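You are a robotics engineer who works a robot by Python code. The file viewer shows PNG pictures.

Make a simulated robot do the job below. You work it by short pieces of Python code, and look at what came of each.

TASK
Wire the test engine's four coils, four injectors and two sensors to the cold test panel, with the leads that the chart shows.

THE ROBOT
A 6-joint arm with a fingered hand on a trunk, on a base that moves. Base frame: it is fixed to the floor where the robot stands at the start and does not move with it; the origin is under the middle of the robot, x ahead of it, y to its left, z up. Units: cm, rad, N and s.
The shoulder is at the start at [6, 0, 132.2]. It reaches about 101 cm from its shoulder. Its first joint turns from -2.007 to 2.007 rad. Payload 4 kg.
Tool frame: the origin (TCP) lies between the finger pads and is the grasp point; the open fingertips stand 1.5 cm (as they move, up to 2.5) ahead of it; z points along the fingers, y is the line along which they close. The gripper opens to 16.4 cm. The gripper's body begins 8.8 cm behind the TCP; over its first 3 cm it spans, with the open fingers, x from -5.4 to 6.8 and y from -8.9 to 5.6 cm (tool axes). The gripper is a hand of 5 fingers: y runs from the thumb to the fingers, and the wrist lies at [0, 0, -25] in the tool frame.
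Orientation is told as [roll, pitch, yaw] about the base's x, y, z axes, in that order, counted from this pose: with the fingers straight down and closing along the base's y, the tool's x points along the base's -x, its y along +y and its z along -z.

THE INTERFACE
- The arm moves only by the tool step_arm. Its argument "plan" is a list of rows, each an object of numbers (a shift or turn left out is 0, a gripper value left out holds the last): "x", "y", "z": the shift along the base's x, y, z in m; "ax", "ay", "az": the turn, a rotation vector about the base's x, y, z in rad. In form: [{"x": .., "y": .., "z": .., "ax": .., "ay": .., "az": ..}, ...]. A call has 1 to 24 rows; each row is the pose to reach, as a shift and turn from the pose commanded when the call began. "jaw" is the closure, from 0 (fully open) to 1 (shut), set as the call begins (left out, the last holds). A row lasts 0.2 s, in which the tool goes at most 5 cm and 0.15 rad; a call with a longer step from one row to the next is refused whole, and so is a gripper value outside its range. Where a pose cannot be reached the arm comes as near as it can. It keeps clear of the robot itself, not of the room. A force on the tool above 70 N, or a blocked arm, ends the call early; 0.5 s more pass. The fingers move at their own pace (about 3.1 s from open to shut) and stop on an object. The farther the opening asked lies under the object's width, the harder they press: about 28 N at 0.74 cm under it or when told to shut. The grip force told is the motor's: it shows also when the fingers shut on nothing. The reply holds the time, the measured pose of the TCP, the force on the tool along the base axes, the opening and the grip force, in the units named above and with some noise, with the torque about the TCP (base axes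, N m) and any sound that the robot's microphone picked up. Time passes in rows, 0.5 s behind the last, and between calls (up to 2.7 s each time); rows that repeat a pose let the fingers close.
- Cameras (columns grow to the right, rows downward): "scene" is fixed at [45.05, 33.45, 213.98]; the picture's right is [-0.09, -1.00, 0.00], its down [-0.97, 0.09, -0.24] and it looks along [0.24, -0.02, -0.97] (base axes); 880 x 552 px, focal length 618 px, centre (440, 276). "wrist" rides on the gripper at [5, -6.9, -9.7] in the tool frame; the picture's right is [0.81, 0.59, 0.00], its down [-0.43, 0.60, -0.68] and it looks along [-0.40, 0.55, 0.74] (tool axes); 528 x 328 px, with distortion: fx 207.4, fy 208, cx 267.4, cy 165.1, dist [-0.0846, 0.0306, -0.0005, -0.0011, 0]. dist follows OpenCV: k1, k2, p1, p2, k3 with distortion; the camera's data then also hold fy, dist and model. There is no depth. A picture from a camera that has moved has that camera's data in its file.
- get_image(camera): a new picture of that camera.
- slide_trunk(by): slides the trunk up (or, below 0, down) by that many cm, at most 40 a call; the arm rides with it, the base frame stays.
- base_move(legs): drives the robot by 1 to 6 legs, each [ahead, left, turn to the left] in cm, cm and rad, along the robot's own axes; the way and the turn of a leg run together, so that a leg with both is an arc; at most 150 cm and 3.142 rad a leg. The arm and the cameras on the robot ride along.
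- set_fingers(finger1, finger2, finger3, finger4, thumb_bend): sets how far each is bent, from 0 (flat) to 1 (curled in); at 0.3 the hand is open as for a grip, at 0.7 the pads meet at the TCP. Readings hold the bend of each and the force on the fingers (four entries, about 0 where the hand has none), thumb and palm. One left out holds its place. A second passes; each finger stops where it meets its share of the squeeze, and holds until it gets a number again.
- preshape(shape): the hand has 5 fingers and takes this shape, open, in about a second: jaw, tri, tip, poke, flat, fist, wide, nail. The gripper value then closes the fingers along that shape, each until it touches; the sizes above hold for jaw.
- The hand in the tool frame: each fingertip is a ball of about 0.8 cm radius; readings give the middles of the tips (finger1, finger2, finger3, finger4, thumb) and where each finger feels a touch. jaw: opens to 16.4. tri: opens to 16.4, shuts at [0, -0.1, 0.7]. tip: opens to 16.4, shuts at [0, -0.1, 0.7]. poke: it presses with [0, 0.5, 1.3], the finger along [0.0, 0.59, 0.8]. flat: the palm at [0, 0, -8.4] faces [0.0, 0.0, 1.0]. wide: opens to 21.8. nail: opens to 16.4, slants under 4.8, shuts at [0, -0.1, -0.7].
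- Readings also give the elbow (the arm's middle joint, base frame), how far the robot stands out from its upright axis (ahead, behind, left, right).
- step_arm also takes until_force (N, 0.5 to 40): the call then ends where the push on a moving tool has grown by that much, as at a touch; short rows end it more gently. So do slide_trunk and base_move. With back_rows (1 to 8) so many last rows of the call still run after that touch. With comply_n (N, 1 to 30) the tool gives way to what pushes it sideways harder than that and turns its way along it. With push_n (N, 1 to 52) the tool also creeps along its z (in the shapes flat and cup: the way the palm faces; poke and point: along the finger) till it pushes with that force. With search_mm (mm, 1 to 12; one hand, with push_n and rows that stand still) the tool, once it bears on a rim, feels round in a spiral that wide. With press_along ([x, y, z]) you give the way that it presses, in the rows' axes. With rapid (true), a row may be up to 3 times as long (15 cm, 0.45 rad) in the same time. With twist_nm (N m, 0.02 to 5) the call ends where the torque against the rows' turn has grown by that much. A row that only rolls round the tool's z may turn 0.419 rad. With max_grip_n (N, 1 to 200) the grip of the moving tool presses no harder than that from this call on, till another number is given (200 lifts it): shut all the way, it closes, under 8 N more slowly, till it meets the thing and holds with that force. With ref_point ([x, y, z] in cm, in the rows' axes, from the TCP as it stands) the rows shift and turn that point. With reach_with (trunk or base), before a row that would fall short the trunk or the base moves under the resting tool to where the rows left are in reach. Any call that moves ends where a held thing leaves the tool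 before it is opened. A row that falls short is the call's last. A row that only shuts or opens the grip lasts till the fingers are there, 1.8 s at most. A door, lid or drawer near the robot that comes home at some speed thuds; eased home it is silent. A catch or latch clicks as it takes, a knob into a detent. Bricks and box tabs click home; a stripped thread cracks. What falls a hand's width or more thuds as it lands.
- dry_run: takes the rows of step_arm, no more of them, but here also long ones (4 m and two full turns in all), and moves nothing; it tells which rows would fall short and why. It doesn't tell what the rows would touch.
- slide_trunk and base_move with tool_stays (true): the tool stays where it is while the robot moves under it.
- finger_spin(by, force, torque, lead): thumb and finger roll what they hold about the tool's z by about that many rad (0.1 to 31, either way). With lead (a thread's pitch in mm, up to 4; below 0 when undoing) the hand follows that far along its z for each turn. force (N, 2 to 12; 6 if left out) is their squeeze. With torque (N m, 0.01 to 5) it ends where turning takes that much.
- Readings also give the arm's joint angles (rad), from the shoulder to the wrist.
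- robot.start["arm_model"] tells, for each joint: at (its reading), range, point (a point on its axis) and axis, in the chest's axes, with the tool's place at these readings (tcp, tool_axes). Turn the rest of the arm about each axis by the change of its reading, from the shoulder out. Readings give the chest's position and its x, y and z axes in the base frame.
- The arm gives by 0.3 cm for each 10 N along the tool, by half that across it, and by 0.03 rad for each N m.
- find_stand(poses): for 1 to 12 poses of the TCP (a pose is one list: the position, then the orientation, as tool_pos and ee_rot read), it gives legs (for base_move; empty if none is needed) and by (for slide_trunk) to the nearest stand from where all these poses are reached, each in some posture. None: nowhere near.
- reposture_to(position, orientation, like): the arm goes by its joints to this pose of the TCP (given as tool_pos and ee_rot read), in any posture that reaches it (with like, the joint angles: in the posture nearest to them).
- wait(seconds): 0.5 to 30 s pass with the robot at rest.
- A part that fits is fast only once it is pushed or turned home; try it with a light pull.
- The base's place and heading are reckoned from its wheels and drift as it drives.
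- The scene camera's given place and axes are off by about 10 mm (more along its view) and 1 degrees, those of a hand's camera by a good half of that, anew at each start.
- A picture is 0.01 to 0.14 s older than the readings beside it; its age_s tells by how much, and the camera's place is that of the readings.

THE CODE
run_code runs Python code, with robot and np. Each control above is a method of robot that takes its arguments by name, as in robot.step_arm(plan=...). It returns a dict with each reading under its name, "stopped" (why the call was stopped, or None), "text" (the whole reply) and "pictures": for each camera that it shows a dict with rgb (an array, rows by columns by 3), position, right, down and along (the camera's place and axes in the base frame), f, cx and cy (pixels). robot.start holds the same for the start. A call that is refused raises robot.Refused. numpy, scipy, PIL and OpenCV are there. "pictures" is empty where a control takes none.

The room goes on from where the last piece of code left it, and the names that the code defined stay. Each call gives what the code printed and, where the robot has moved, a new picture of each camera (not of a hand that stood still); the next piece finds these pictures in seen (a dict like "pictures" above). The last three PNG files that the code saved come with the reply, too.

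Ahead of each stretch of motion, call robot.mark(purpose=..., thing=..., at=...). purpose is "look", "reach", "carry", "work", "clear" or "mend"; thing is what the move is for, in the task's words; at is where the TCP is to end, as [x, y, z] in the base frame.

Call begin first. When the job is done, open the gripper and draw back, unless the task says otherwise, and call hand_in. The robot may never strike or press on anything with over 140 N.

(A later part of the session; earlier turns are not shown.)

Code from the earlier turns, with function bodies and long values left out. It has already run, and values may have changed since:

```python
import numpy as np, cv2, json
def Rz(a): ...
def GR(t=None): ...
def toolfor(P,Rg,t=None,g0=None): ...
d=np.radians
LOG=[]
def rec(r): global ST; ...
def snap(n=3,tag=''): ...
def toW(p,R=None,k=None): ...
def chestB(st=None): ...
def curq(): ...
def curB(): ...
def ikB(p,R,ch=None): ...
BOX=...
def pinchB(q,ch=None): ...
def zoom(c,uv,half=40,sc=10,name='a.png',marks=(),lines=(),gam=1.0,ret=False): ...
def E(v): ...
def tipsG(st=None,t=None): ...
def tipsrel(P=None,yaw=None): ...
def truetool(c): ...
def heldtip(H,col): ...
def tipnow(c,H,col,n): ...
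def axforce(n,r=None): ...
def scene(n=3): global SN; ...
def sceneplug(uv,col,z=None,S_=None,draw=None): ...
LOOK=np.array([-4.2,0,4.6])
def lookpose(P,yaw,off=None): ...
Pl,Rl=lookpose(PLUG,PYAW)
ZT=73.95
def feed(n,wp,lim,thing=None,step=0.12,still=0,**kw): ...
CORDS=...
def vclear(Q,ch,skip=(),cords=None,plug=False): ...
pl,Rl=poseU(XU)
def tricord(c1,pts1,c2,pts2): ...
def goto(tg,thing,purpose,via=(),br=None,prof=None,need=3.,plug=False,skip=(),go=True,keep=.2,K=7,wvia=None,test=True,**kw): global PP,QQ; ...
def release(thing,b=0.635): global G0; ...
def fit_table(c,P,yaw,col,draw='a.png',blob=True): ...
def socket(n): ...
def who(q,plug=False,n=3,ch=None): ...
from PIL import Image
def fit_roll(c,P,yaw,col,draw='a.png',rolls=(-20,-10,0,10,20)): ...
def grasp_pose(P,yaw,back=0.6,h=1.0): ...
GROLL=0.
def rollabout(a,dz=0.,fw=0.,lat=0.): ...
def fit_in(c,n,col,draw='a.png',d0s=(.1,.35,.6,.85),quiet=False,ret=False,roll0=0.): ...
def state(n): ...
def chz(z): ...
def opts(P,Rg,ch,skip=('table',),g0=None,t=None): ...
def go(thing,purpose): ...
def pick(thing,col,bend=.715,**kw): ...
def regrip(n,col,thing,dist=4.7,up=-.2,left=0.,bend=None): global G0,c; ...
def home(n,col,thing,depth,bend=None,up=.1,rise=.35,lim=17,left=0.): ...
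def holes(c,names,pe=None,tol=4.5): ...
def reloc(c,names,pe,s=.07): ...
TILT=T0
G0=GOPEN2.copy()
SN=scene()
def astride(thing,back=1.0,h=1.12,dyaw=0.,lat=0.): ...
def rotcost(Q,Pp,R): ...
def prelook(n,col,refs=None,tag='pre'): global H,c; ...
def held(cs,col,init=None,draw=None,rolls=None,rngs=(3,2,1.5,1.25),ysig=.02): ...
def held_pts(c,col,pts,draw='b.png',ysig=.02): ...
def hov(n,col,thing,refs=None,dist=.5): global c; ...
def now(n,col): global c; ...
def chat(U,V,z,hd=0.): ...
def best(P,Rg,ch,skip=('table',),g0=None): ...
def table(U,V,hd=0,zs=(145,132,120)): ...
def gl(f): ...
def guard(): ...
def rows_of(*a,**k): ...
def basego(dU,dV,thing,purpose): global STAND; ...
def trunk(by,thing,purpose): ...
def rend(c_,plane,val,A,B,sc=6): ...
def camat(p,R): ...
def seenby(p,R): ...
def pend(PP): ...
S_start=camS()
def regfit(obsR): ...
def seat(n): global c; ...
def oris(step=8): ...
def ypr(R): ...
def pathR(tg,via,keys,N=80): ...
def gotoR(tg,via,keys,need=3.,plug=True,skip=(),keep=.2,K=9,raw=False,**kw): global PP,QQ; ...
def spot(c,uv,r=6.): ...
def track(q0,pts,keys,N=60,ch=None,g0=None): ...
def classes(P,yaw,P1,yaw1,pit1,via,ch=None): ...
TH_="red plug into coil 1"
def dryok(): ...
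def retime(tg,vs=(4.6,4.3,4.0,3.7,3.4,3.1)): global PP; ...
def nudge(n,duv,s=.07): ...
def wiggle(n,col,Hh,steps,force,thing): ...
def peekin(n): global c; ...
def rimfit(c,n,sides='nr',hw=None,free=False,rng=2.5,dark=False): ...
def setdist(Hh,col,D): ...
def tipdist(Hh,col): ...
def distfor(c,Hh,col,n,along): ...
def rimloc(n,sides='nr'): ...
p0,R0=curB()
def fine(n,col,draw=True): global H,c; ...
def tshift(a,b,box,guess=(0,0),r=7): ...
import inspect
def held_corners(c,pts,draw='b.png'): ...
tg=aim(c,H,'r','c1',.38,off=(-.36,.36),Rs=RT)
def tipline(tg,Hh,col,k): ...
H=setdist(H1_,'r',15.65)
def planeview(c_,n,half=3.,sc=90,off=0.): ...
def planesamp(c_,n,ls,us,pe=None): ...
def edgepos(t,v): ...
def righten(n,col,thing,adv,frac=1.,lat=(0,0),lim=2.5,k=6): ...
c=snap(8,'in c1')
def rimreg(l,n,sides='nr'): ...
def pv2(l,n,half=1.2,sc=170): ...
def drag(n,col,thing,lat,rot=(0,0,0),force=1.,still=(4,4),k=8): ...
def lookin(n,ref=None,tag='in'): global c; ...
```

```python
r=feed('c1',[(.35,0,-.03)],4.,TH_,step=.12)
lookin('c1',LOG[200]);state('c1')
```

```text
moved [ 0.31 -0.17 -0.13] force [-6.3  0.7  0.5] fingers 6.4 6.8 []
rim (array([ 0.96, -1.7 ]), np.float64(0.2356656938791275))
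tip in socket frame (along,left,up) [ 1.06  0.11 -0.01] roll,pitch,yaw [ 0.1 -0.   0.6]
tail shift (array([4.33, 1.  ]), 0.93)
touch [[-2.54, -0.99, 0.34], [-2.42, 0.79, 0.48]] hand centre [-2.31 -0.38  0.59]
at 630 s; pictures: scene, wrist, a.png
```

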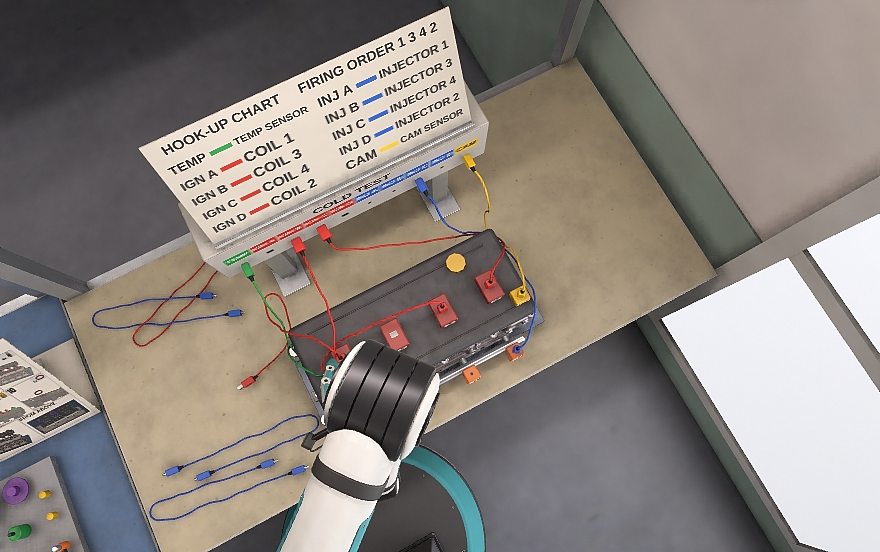

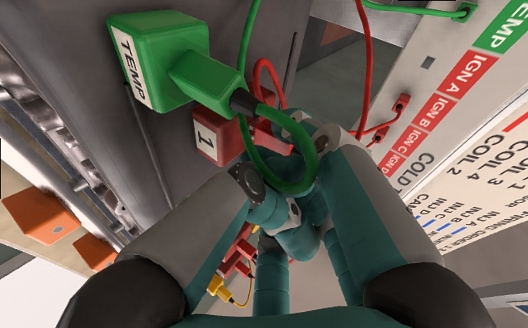

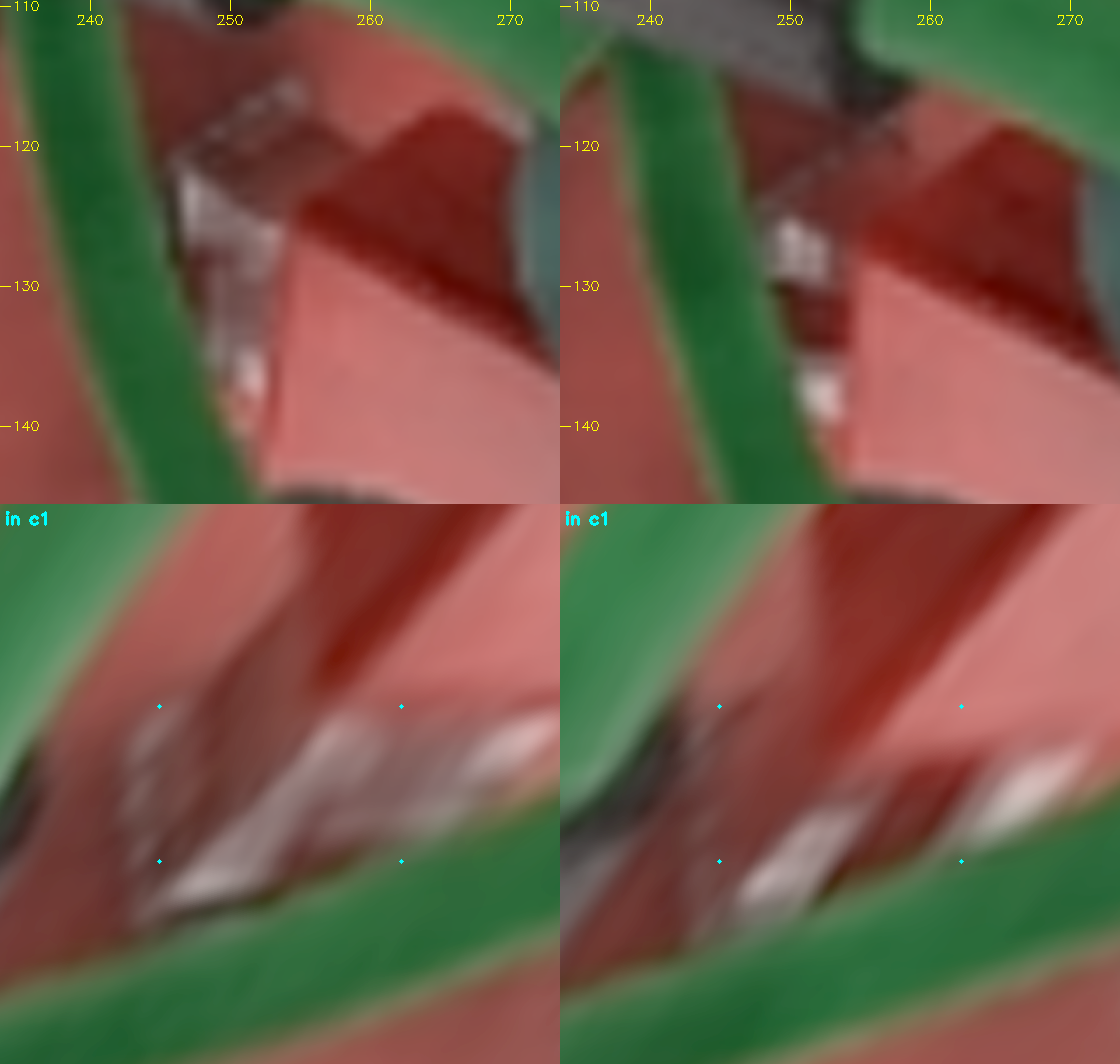

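```python
print([l['pe'][:3].round(2).tolist() for l in LOG[-7:]])
c['pe']=(LOG[199]['pe']+LOG[-4]['pe'])/2
q=regrip('c1','r',TH_,dist=4.8,up=-.02,left=-.1)
zoom(c,(255,128),(50,36),10,'a.png',gam=.7);print(ST['finger forces'])
```

```text
[[-0.07, -0.0, -0.02], [-0.07, -0.0, -0.02], [-0.01, 0.06, -0.01], [-0.06, 0.05, -0.07], [-0.0, 0.1, -0.07], [-0.08, 0.06, -0.11], [-0.17, -0.04, -0.11]]
tips f1,f3,f2 (along,left,up) [[-4.77, -2.42, 0.01], [-4.74, 2.35, 0.03], [-4.26, 0.08, 2.35]]
[0.0, 0.0, 0.0, 0.1, 0.0, 0.1]
at 632 s; pictures: scene, wrist, a.png
```

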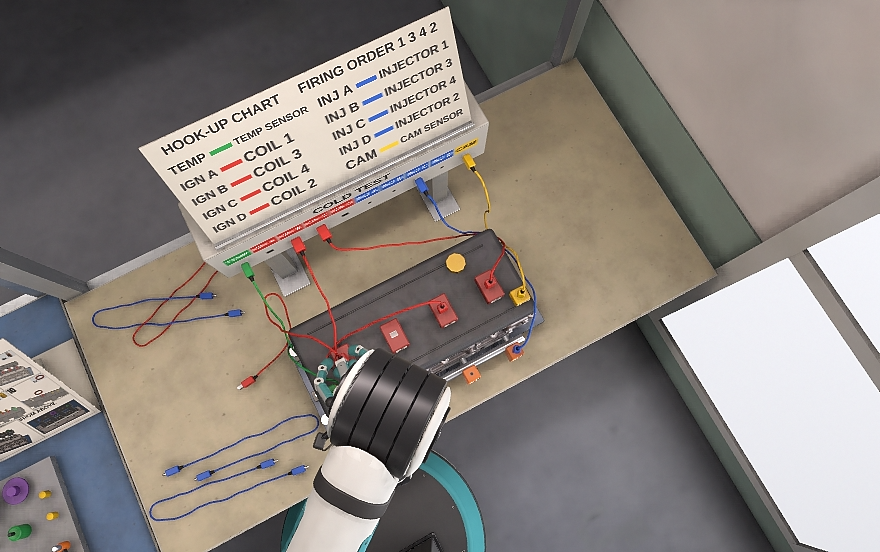

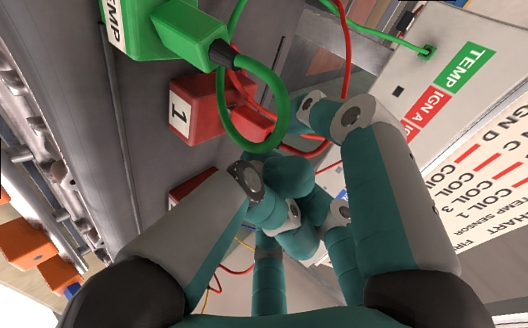

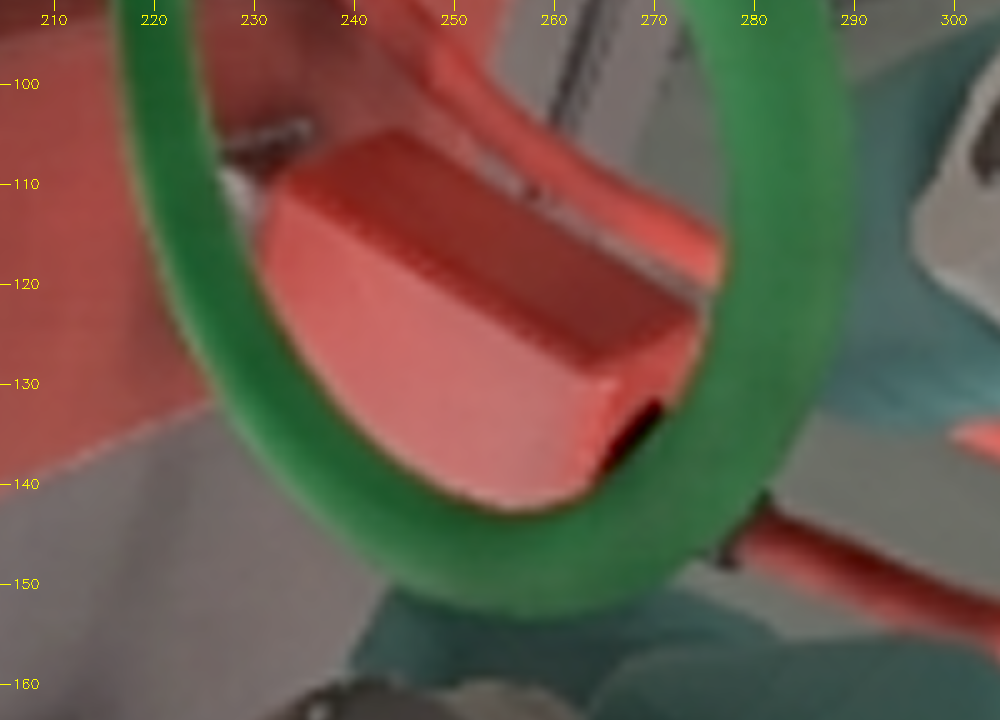

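```python
x=fit_in(c,'c1','r',draw='b.png',d0s=(.4,.6,.8))
ok=home('c1','r',TH_,float(np.clip(x[0],.5,.75)),up=.3,left=-.1);print(ok);seat('c1')
```

```text
behind c1 depth 0.50 roll,pitch,yaw [-2.5  0.5  3.8] off [-0.01  0.03] pinch on plug [-2.58  0.3  -0.03] score 52
tips f1,f3,f2 (along,left,up) [[-4.35, -1.17, 0.3], [-4.35, 0.94, 0.35], [-4.24, 0.06, 2.37]]
[0.2, 0.0]
gap 0.15 rest 0.71 0.01 -0.02
moved [1.01 0.03 0.31] force [-5.2  0.2  1.1] fingers 3.0 4.8 ['heard: snap', 'stopped in row 13: the force on the tool changed by as much as was asked; the commanded po']
True
at 637 s; pictures: scene, wrist, b.png
```

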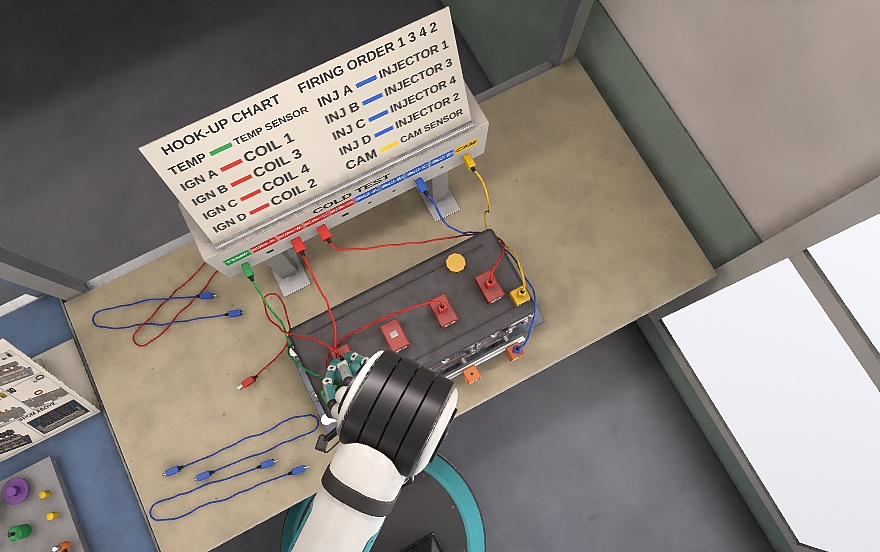

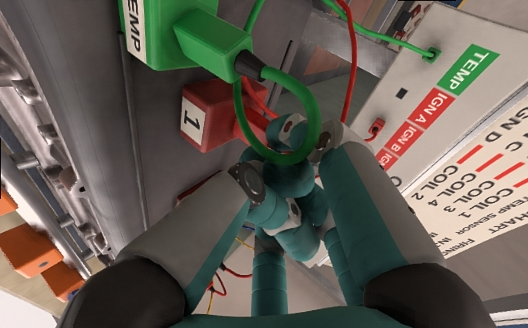

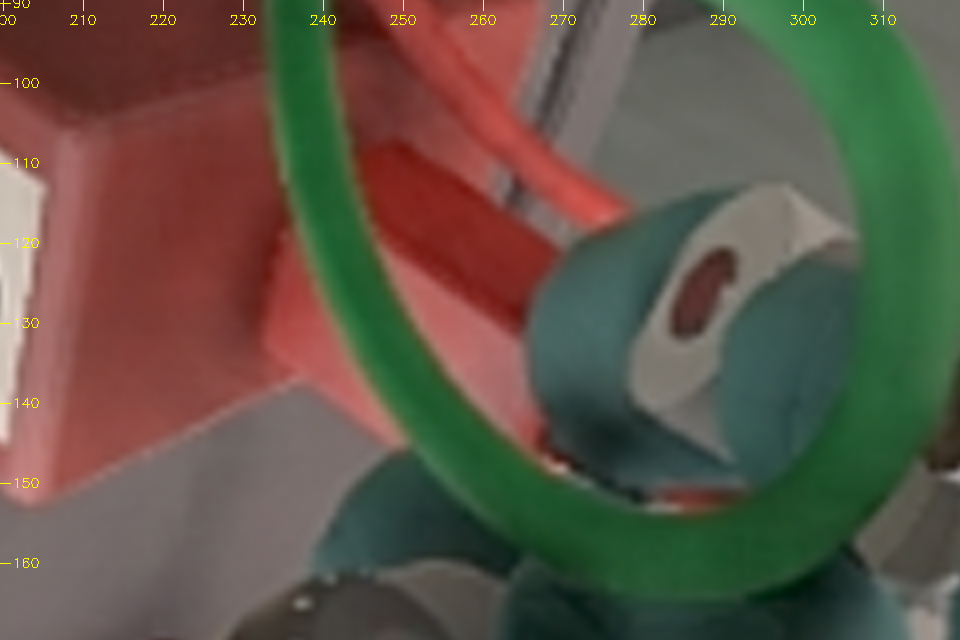

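```python
release(TH_,.62)
```

```text
fingers [0.0, 0.0, 0.0, 0.1, 0.0, 0.0] []
at 638 s; pictures: scene, wrist
```

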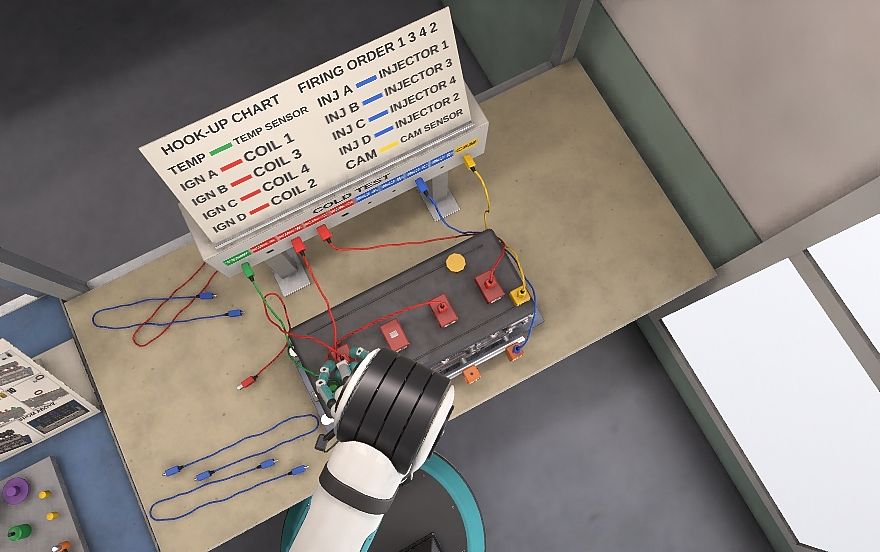

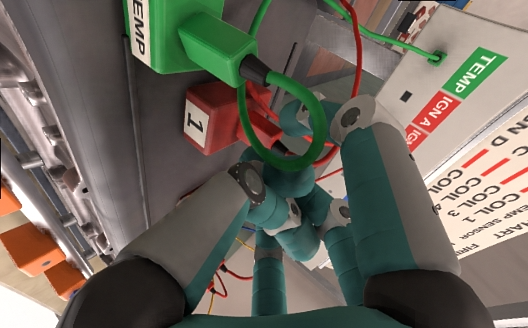

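```python
scene(5);PLUG,PYAW=sceneplug((247,382),'r');zoom(SN,(280,335),(80,70),7,'a.png')
print(LOOK,np.degrees(TILT),chestB() if callable(chestB) else chestB)
print(BOX if not isinstance(BOX,dict) else {k:np.round(v,0).tolist() for k,v in BOX.items()})
print(CORDS if not isinstance(CORDS,dict) else {k:np.round(v,0).tolist() for k,v in CORDS.items()})
ch=chestB()
for q in opts(*lookpose(PLUG,PYAW),ch): print(q)
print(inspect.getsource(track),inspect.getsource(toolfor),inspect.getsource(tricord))
```

```text
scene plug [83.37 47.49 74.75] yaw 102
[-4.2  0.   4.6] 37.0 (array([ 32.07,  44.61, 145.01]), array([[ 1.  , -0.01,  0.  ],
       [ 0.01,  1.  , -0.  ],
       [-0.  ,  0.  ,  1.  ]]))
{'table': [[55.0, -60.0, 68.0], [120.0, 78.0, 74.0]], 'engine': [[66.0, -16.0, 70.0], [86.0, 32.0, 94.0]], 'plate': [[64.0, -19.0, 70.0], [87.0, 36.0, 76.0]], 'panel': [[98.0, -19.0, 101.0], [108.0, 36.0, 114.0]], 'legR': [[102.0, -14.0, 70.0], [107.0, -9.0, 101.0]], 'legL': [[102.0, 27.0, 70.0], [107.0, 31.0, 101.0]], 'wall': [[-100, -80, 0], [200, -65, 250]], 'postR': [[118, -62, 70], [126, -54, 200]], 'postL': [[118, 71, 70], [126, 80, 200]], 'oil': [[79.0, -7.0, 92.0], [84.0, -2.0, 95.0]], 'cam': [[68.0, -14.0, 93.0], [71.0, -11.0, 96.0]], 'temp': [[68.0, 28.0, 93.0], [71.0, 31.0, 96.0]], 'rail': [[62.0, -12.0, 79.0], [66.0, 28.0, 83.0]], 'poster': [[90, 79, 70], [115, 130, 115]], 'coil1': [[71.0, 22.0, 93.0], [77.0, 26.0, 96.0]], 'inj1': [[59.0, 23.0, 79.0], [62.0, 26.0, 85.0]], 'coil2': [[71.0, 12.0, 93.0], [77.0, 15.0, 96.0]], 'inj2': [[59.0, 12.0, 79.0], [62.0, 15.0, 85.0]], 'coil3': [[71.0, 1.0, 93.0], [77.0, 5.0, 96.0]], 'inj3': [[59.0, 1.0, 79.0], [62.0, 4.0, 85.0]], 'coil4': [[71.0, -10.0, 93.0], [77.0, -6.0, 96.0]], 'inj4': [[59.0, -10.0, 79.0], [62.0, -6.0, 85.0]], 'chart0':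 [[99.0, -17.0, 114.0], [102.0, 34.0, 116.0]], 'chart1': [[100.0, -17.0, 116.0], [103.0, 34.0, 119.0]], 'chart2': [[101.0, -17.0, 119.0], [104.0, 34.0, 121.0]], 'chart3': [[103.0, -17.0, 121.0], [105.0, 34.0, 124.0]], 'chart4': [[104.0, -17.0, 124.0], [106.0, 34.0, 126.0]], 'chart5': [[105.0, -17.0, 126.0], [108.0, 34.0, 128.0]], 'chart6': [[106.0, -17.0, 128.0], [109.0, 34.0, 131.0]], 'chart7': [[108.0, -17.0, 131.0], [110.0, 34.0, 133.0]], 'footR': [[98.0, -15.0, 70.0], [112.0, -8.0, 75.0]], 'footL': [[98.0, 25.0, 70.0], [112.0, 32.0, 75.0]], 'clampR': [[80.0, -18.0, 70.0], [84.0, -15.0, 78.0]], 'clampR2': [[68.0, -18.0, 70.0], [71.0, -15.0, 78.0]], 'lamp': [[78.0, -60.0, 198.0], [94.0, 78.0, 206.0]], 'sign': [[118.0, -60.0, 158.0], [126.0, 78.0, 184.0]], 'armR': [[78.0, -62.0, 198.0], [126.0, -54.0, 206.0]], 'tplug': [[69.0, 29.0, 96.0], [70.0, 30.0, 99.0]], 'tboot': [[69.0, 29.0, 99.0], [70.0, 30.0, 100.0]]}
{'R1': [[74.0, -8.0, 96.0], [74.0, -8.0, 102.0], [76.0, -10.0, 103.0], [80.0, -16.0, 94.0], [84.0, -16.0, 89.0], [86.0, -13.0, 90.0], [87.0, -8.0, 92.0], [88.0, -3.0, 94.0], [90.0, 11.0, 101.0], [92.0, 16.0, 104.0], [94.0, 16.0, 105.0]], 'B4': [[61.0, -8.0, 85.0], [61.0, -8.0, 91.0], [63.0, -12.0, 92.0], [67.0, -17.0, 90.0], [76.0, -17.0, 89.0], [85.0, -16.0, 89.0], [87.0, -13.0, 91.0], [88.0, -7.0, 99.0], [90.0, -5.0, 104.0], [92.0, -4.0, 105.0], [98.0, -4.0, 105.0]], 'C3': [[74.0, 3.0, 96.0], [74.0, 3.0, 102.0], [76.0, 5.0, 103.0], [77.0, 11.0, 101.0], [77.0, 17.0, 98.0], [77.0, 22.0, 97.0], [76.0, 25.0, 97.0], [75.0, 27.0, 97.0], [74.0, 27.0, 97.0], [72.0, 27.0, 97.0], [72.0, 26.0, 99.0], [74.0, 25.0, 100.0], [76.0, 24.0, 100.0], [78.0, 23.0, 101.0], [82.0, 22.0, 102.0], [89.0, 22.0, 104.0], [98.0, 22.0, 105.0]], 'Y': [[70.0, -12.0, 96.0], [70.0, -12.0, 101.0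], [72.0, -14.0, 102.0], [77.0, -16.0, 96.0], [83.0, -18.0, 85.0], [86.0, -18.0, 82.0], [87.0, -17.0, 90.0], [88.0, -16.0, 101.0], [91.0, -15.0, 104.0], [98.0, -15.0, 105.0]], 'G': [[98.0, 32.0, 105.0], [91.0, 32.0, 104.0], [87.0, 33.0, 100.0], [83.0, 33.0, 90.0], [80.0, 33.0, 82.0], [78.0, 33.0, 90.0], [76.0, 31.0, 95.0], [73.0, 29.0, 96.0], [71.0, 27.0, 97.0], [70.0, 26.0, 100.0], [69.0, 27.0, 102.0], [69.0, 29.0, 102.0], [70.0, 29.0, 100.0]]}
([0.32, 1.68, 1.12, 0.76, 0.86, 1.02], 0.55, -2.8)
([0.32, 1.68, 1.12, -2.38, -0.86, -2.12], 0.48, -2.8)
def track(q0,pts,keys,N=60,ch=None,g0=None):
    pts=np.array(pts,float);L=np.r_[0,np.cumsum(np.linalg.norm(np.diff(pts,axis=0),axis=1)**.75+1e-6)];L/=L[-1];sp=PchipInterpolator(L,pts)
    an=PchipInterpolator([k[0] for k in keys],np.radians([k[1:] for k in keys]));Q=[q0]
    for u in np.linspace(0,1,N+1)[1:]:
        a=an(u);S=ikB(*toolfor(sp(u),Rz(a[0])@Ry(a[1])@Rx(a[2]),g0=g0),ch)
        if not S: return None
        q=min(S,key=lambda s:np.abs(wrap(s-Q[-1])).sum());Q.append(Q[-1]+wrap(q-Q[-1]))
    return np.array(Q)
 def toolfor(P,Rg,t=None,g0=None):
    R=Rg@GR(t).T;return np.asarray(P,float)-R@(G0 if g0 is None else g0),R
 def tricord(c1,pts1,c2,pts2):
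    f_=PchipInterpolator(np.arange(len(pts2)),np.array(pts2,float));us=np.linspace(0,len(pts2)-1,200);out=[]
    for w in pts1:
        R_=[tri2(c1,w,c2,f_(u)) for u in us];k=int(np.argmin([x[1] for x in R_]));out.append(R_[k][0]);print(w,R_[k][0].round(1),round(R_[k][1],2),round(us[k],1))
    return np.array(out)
at 638 s; pictures: a.png
```

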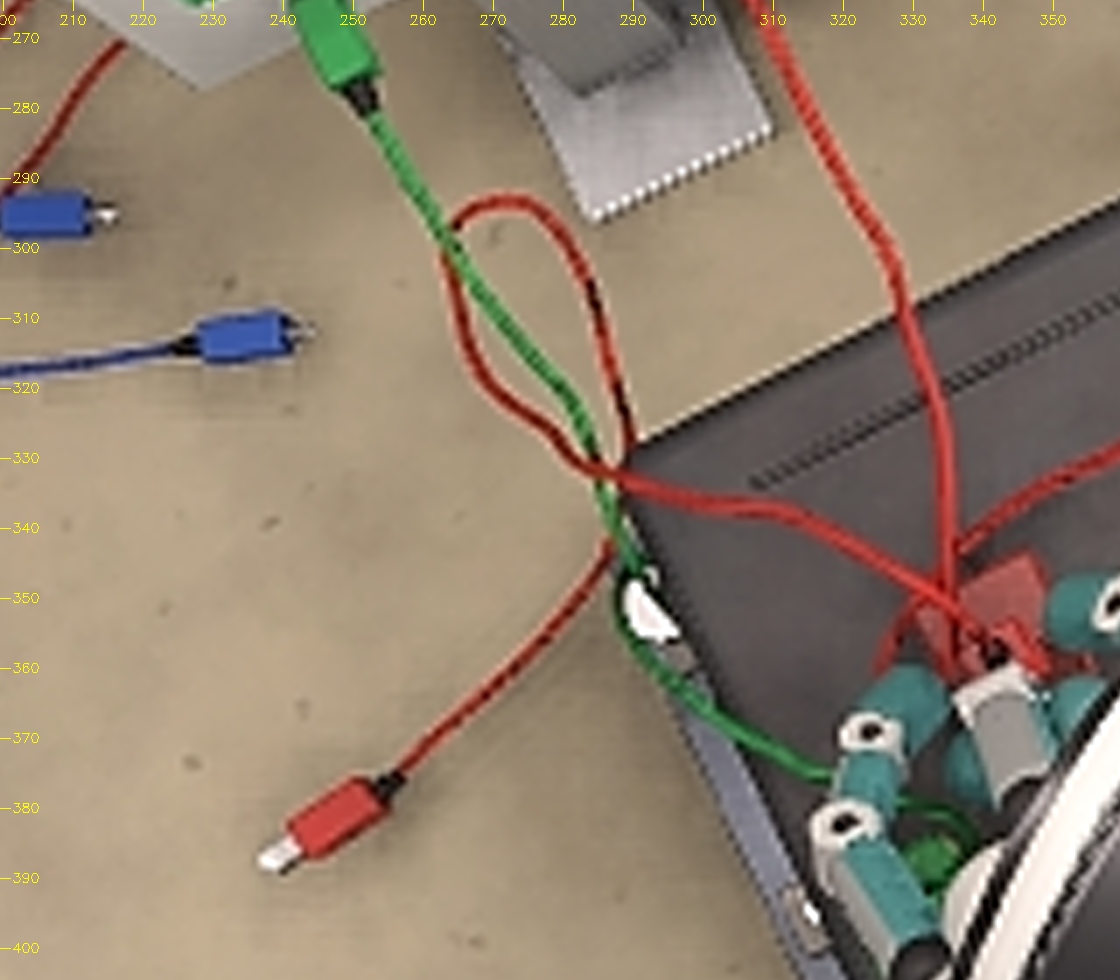

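```python
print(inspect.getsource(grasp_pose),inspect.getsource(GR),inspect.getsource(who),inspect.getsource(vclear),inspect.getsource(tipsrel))
CORDS['C1']=np.array([[74.2,24.1,96.4],[74.2,24.1,102],[76,25,103.5],[80,27,102],[83,31,99],[85,34,93],[88,36,82],[91,36,75]])
Pg=np.array([PLUG[0],PLUG[1],ZT+1.12])-Rz(PYAW)@[1,0,0]
for t in (0,8,15,22,30,37):
    print(t,opts(Pg,Rz(PYAW),ch,t=d(t)))
for yw in (70,55,40,20):
    print(yw,opts(Pg+[2,4,0],Rz(d(yw)),ch))
```

```text
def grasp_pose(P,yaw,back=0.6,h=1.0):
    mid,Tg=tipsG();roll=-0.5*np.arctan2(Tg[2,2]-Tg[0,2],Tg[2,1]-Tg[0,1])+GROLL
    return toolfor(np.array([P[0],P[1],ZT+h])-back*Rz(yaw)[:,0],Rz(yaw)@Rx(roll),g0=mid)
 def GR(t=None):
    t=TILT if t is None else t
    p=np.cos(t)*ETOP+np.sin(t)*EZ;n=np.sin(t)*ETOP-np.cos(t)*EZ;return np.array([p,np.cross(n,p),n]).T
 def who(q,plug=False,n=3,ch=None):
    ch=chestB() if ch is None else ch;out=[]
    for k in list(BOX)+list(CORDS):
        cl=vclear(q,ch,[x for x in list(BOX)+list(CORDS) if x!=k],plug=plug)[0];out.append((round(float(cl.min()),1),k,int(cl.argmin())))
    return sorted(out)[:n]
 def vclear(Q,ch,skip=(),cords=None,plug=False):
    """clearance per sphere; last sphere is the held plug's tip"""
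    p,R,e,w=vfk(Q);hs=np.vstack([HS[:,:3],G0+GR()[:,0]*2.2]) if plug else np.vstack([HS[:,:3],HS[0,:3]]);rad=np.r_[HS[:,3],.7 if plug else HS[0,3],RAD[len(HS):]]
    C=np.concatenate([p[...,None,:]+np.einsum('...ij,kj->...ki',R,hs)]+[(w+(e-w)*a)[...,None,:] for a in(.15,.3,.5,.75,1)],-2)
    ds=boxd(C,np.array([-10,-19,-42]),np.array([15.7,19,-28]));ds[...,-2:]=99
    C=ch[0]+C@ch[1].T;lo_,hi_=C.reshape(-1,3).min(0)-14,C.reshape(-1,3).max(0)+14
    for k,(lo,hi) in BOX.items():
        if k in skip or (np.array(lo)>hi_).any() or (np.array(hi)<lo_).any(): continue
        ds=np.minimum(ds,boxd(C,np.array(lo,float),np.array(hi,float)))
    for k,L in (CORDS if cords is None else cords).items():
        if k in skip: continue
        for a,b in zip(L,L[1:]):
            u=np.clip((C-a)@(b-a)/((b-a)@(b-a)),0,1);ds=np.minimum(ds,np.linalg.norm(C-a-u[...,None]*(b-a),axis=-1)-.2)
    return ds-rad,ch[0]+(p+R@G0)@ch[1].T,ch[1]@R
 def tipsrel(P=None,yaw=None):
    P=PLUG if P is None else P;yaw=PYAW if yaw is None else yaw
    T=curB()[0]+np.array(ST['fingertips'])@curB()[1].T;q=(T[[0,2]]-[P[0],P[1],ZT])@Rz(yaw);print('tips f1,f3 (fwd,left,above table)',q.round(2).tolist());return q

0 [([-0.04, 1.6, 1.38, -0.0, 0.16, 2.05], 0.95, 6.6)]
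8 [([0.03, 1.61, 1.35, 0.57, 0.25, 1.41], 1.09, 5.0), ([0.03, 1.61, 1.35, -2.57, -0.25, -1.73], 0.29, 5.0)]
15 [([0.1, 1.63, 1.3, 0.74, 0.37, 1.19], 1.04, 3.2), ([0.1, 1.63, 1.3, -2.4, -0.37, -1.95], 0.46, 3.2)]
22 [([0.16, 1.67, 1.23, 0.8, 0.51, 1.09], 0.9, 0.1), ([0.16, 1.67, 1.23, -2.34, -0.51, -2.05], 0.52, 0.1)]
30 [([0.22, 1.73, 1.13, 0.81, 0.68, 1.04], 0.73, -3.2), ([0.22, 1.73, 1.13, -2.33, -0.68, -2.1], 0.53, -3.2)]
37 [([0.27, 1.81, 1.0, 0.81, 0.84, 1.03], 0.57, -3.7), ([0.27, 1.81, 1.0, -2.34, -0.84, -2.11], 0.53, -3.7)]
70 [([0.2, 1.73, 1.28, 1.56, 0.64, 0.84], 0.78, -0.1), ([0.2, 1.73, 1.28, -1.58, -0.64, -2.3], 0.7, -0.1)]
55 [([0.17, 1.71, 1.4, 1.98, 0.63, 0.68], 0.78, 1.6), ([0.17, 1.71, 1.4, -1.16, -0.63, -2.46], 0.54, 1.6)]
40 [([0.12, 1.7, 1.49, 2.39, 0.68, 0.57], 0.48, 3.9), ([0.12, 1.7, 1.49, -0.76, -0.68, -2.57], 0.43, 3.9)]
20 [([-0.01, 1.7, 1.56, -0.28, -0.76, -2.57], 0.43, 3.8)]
at 638 s; pictures: none, as the robot has not moved
```

```python
S_,Rs=socket('pIGNA')
for dd in (7,3.3,2.5): print(dd,opts(S_-Rs[:,0]*dd,Rs,ch))
print(curq().round(2))
for P_,yw in (([85,52,ZT+1.12],45),([84,54,ZT+1.12],55),([84,56,ZT+1.12],65)):
    print(P_,yw,opts(np.array(P_),Rz(d(yw)),ch))
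    classes(np.array(P_),yw,S_-Rs[:,0]*6.5,0,0,[[84,50,90],[85,42,107],[87,32,110]],ch)
for t in (15,37):
    q=ikB(*toolfor(Pg,Rz(PYAW),d(t)),ch)[0];cl=vclear(q,ch,[k for k in list(BOX)+list(CORDS) if k!='table'])[0];print(t,np.sort(cl)[:8].round(2),np.argsort(cl)[:8])
```

```text
7 [([0.45, 0.87, 2.06, 2.53, 0.46, 0.83], 0.33, 1.4), ([0.45, 0.87, 2.06, -0.61, -0.46, -2.31], 0.51, 1.4)]
3.3 [([0.42, 0.9, 1.96, 2.49, 0.4, 0.91], 0.37, 1.2), ([0.42, 0.9, 1.96, -0.65, -0.4, -2.23], 0.61, 1.2)]
2.5 [([0.41, 0.91, 1.93, 2.48, 0.39, 0.93], 0.39, 1.1), ([0.41, 0.91, 1.93, -0.67, -0.39, -2.21], 0.63, 1.1)]
[ 0.96  1.19  2.26  2.34  1.13 -2.79]
[85, 52, 75.07000000000001] 45 [([0.1, 1.7, 1.48, 2.31, 0.67, 0.58], 0.55, 4.6), ([0.1, 1.7, 1.48, -0.83, -0.67, -2.57], 0.44, 4.6)]
[0.1  1.7  1.48 2.31 0.67 0.58] -> (array([0.45, 0.88, 2.05, 2.53, 0.45, 0.84]), 'margin 0.24', 'min|j6| 0.45')
[ 0.1   1.7   1.48 -0.83 -0.67 -2.57] -> (array([ 0.45,  0.88,  2.05, -0.61, -0.45, -2.3 ]), 'margin 0.25', 'min|j6| 0.45')
[84, 54, 75.07000000000001] 55 [([0.09, 1.7, 1.46, 2.13, 0.65, 0.6], 0.74, 4.9), ([0.09, 1.7, 1.46, -1.01, -0.65, -2.54], 0.46, 4.9)]
[0.09 1.7  1.46 2.13 0.65 0.6 ] -> (array([0.45, 0.88, 2.05, 2.53, 0.45, 0.84]), 'margin 0.26', 'min|j6| 0.45')
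[ 0.09  1.7   1.46 -1.01 -0.65 -2.54] -> (array([ 0.45,  0.88,  2.05, -0.61, -0.45, -2.3 ]), 'margin 0.26', 'min|j6| 0.45')
[84, 56, 75.07000000000001] 65 [([0.07, 1.71, 1.39, 1.91, 0.63, 0.69], 0.78, 5.6), ([0.07, 1.71, 1.39, -1.24, -0.63, -2.45], 0.55, 5.6)]
[0.07 1.71 1.39 1.91 0.63 0.69] -> (array([0.45, 0.88, 2.05, 2.53, 0.45, 0.84]), 'margin 0.27', 'min|j6| 0.45')
[ 0.07  1.71  1.39 -1.24 -0.63 -2.45] -> (array([ 0.45,  0.88,  2.05, -0.61, -0.45, -2.3 ]), 'margin 0.27', 'min|j6| 0.45')
15 [0.16 0.16 0.16 1.98 1.98 2.22 2.28 3.53] [ 0  4 27  5  1 11 10 14]
37 [0.19 0.19 0.19 1.53 1.53 1.65 2.07 2.54] [ 0  4 27  5  1 11 12 10]
at 638 s; pictures: none, as the robot has not moved
```

```python
WHAT="red lead for coil 1, second plug"
T15=d(15);p0=pinchB() if not isinstance(pinchB(),tuple) else pinchB()[0];print(p0.round(1))
Pl,Rl=lookpose(PLUG,PYAW,(-2.0,0,5.0));tg=toolfor(Pl,Rl,T15)
goto(tg,WHAT,"reach",via=[p0+[-1.5,0,4.],[72,33,113],[79,48,103],[83,47.5,87]],br=0,test=False)
print([who(QQ[i],n=2) for i in (3,6,10,20,30,40,48,52)])
```

```text
Traceback (most recent call last):
  File "code426", line 2, in <module>
    T15=d(15);p0=pinchB() if not isinstance(pinchB(),tuple) else pinchB()[0];print(p0.round(1))
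                                            ~~~~~~^^
TypeError: pinchB() missing 1 required positional argument: 'q'
at 638 s; pictures: none, as the robot has not moved
```

```python
def pinchnow():
    p,R=curB();return p+R@G0
T15=d(15);p0=pinchnow();print(p0.round(1))
Pl,Rl=lookpose(PLUG,PYAW,(-2.0,0,5.0));tg=toolfor(Pl,Rl,T15)
goto(tg,WHAT,"reach",via=[p0+[-1.5,0,4.],[72,33,113],[79,48,103],[83,47.5,87]],br=0,test=False)
print([who(QQ[i],n=2) for i in (3,6,10,20,30,40,48,52)])
```

```text
[74.  24.1 99.8]
min clear 0.03 at 0 (sphere 0), margin 0.14, min|j6| 0.37, rows 19
[74, 24, 100]:0.0 [73, 24, 105]:0.7 [74, 29, 110]:3.6 [75, 36, 110]:7.0 [76, 44, 108]:9.5 [80, 48, 102]:9.9 [82, 48, 94]:6.0 [84, 47, 87]:3.9 [84, 46, 80]:3.2
[ 0.96  1.19  2.26  2.34  1.13 -2.79] -> [0.12 1.49 1.45 0.74 0.37 1.17] turn [2.04, 1.74]
[[(0.8, 'C1', 0), (0.8, 'G', 8)], [(0.9, 'C1', 0), (2.0, 'G', 8)], [(2.2, 'C1', 0), (3.7, 'G', 10)], [(5.1, 'C1', 4), (6.8, 'G', 4)], [(8.3, 'G', 5), (8.9, 'C1', 5)], [(11.0, 'G', 6), (11.7, 'tboot', 6)], [(12.7, 'tboot', 6), (12.8, 'C1', 6)], [(11.3, 'G', 13), (11.7, 'C1', 6)]]
at 638 s; pictures: none, as the robot has not moved
```

```python
r=go(WHAT,"reach")
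c=snap(4,'look '+WHAT);P_,y_,ro=fit_roll(c,PLUG,PYAW,'r',draw='a.png');print(ST['finger forces'])
```

```text
at [0.12 1.48 1.46 0.74 0.37 1.17] off [0.12 0.07 0.06] fingers 0.0 0.0 []
fit [83.52 47.26] yaw,roll [98.2 21.2] score 66
[0.0, 0.0, 0.0, 0.0, 0.0, 0.0]
at 643 s; pictures: scene, wrist, a.png
```

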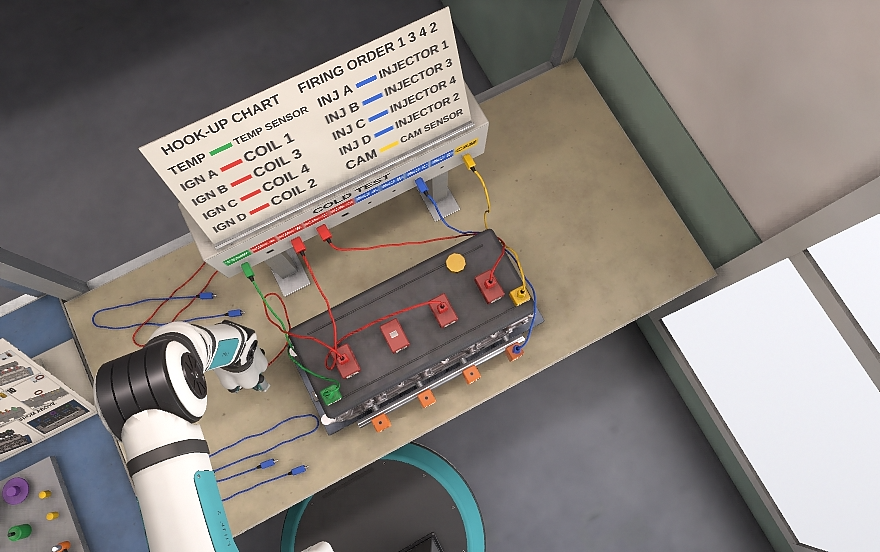

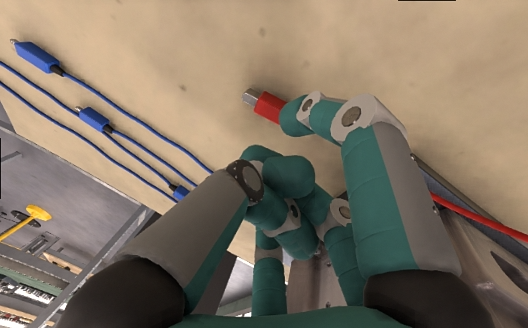

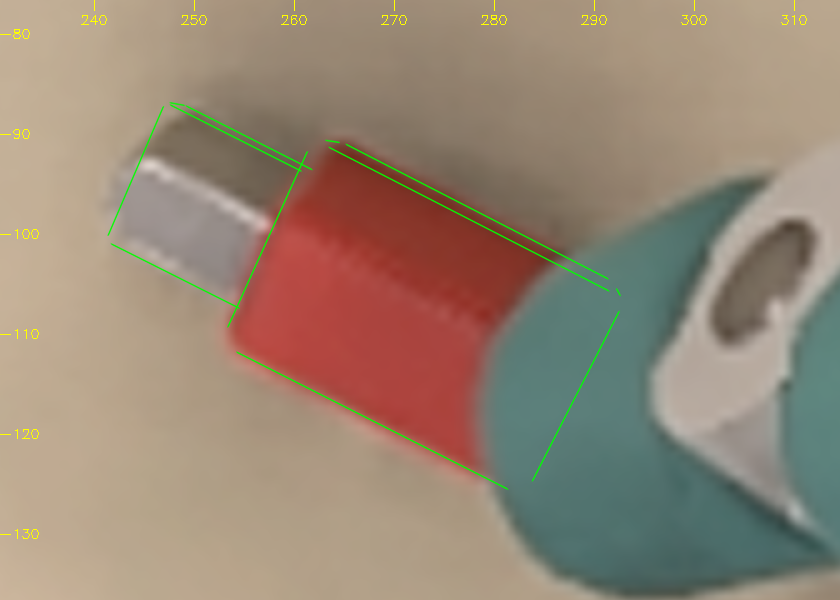

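```python
P_,y_,ro=fit_roll(c,PLUG,PYAW,'rs',draw='a.png',rolls=(-10,0,10))
P2,y2=fit_table(c,PLUG,PYAW,'rs',draw='b.png',blob=False)
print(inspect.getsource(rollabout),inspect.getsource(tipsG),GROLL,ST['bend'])
for i in (122,123,124,125,126): 
    l=LOG[i];print(l['tag'],l['st']['bend'],l['st']['finger forces'],np.round(l['st']['joint angles'],2))
```

```text
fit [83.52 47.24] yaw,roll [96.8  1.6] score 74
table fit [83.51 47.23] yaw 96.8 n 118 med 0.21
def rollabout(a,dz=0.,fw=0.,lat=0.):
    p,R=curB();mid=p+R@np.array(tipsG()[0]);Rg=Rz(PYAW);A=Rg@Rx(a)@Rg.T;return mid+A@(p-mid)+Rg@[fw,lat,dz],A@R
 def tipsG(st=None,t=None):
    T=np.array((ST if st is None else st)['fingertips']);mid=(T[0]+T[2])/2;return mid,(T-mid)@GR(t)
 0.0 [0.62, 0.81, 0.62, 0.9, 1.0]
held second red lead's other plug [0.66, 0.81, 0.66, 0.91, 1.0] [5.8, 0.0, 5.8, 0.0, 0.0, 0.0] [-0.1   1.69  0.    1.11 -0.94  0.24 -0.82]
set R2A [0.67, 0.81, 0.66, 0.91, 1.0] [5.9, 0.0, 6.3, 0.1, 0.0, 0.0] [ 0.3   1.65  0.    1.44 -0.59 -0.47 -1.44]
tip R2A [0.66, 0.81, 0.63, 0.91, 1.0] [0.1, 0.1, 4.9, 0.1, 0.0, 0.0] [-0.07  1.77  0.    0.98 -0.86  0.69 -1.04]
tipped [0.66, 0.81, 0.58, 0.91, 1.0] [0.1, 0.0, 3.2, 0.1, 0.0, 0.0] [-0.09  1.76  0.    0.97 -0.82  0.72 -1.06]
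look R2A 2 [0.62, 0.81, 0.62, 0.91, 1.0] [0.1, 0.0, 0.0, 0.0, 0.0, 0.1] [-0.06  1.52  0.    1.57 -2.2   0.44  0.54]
at 643 s; pictures: a.png, b.png
```

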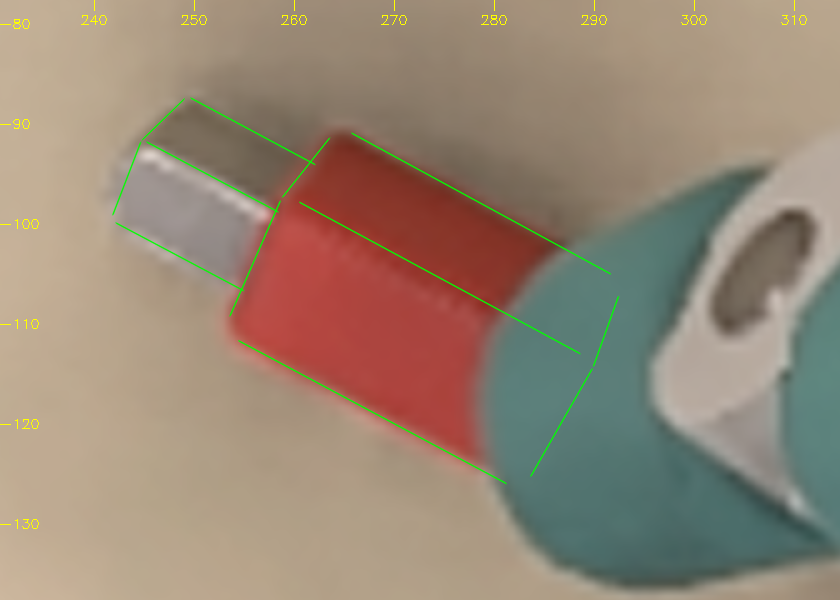

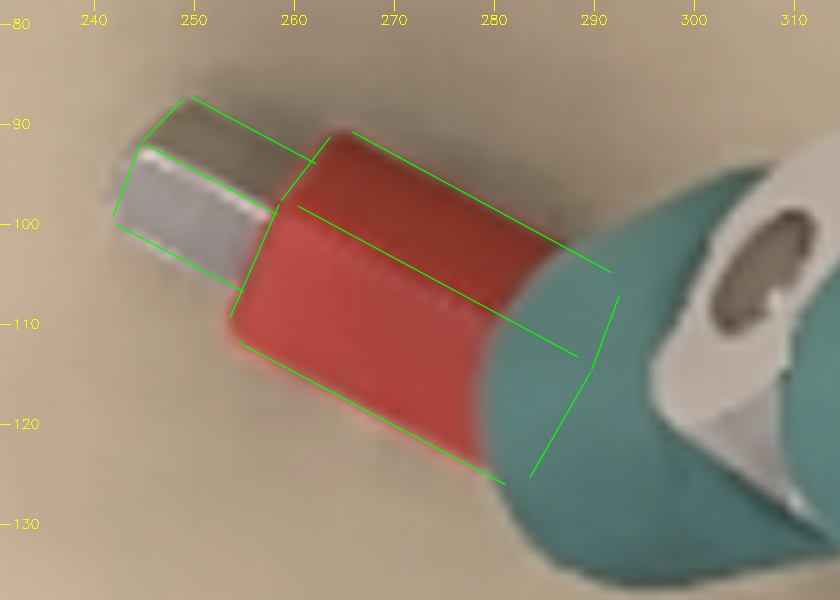

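```python
PLUG,PYAW=P2,y2
Sprev=SN;scene(5);zoom(SN,(305,340),(55,55),9,'a.png')
Image.fromarray(cv2.resize(LOG[-2]['rgb'],None,fx=2,fy=2,interpolation=cv2.INTER_CUBIC)).save('b.png')
for i in (178,179): 
    l=LOG[i];p,R=truetool(l);Rg=R@GR();print(l['tag'],(p+R@G0).round(1),'yaw',np.degrees(np.arctan2(Rg[1,0],Rg[0,0])).round(0))
zoom(S_start,(250,370),(130,90),4,'c.png')
```

```text
look red lead for coil 1, first plug [77.7 49.6 79.5] yaw -94.0
held red lead for coil 1, first plug [77.7 46.5 75.2] yaw -93.0
at 643 s; pictures: a.png, b.png, c.png
```

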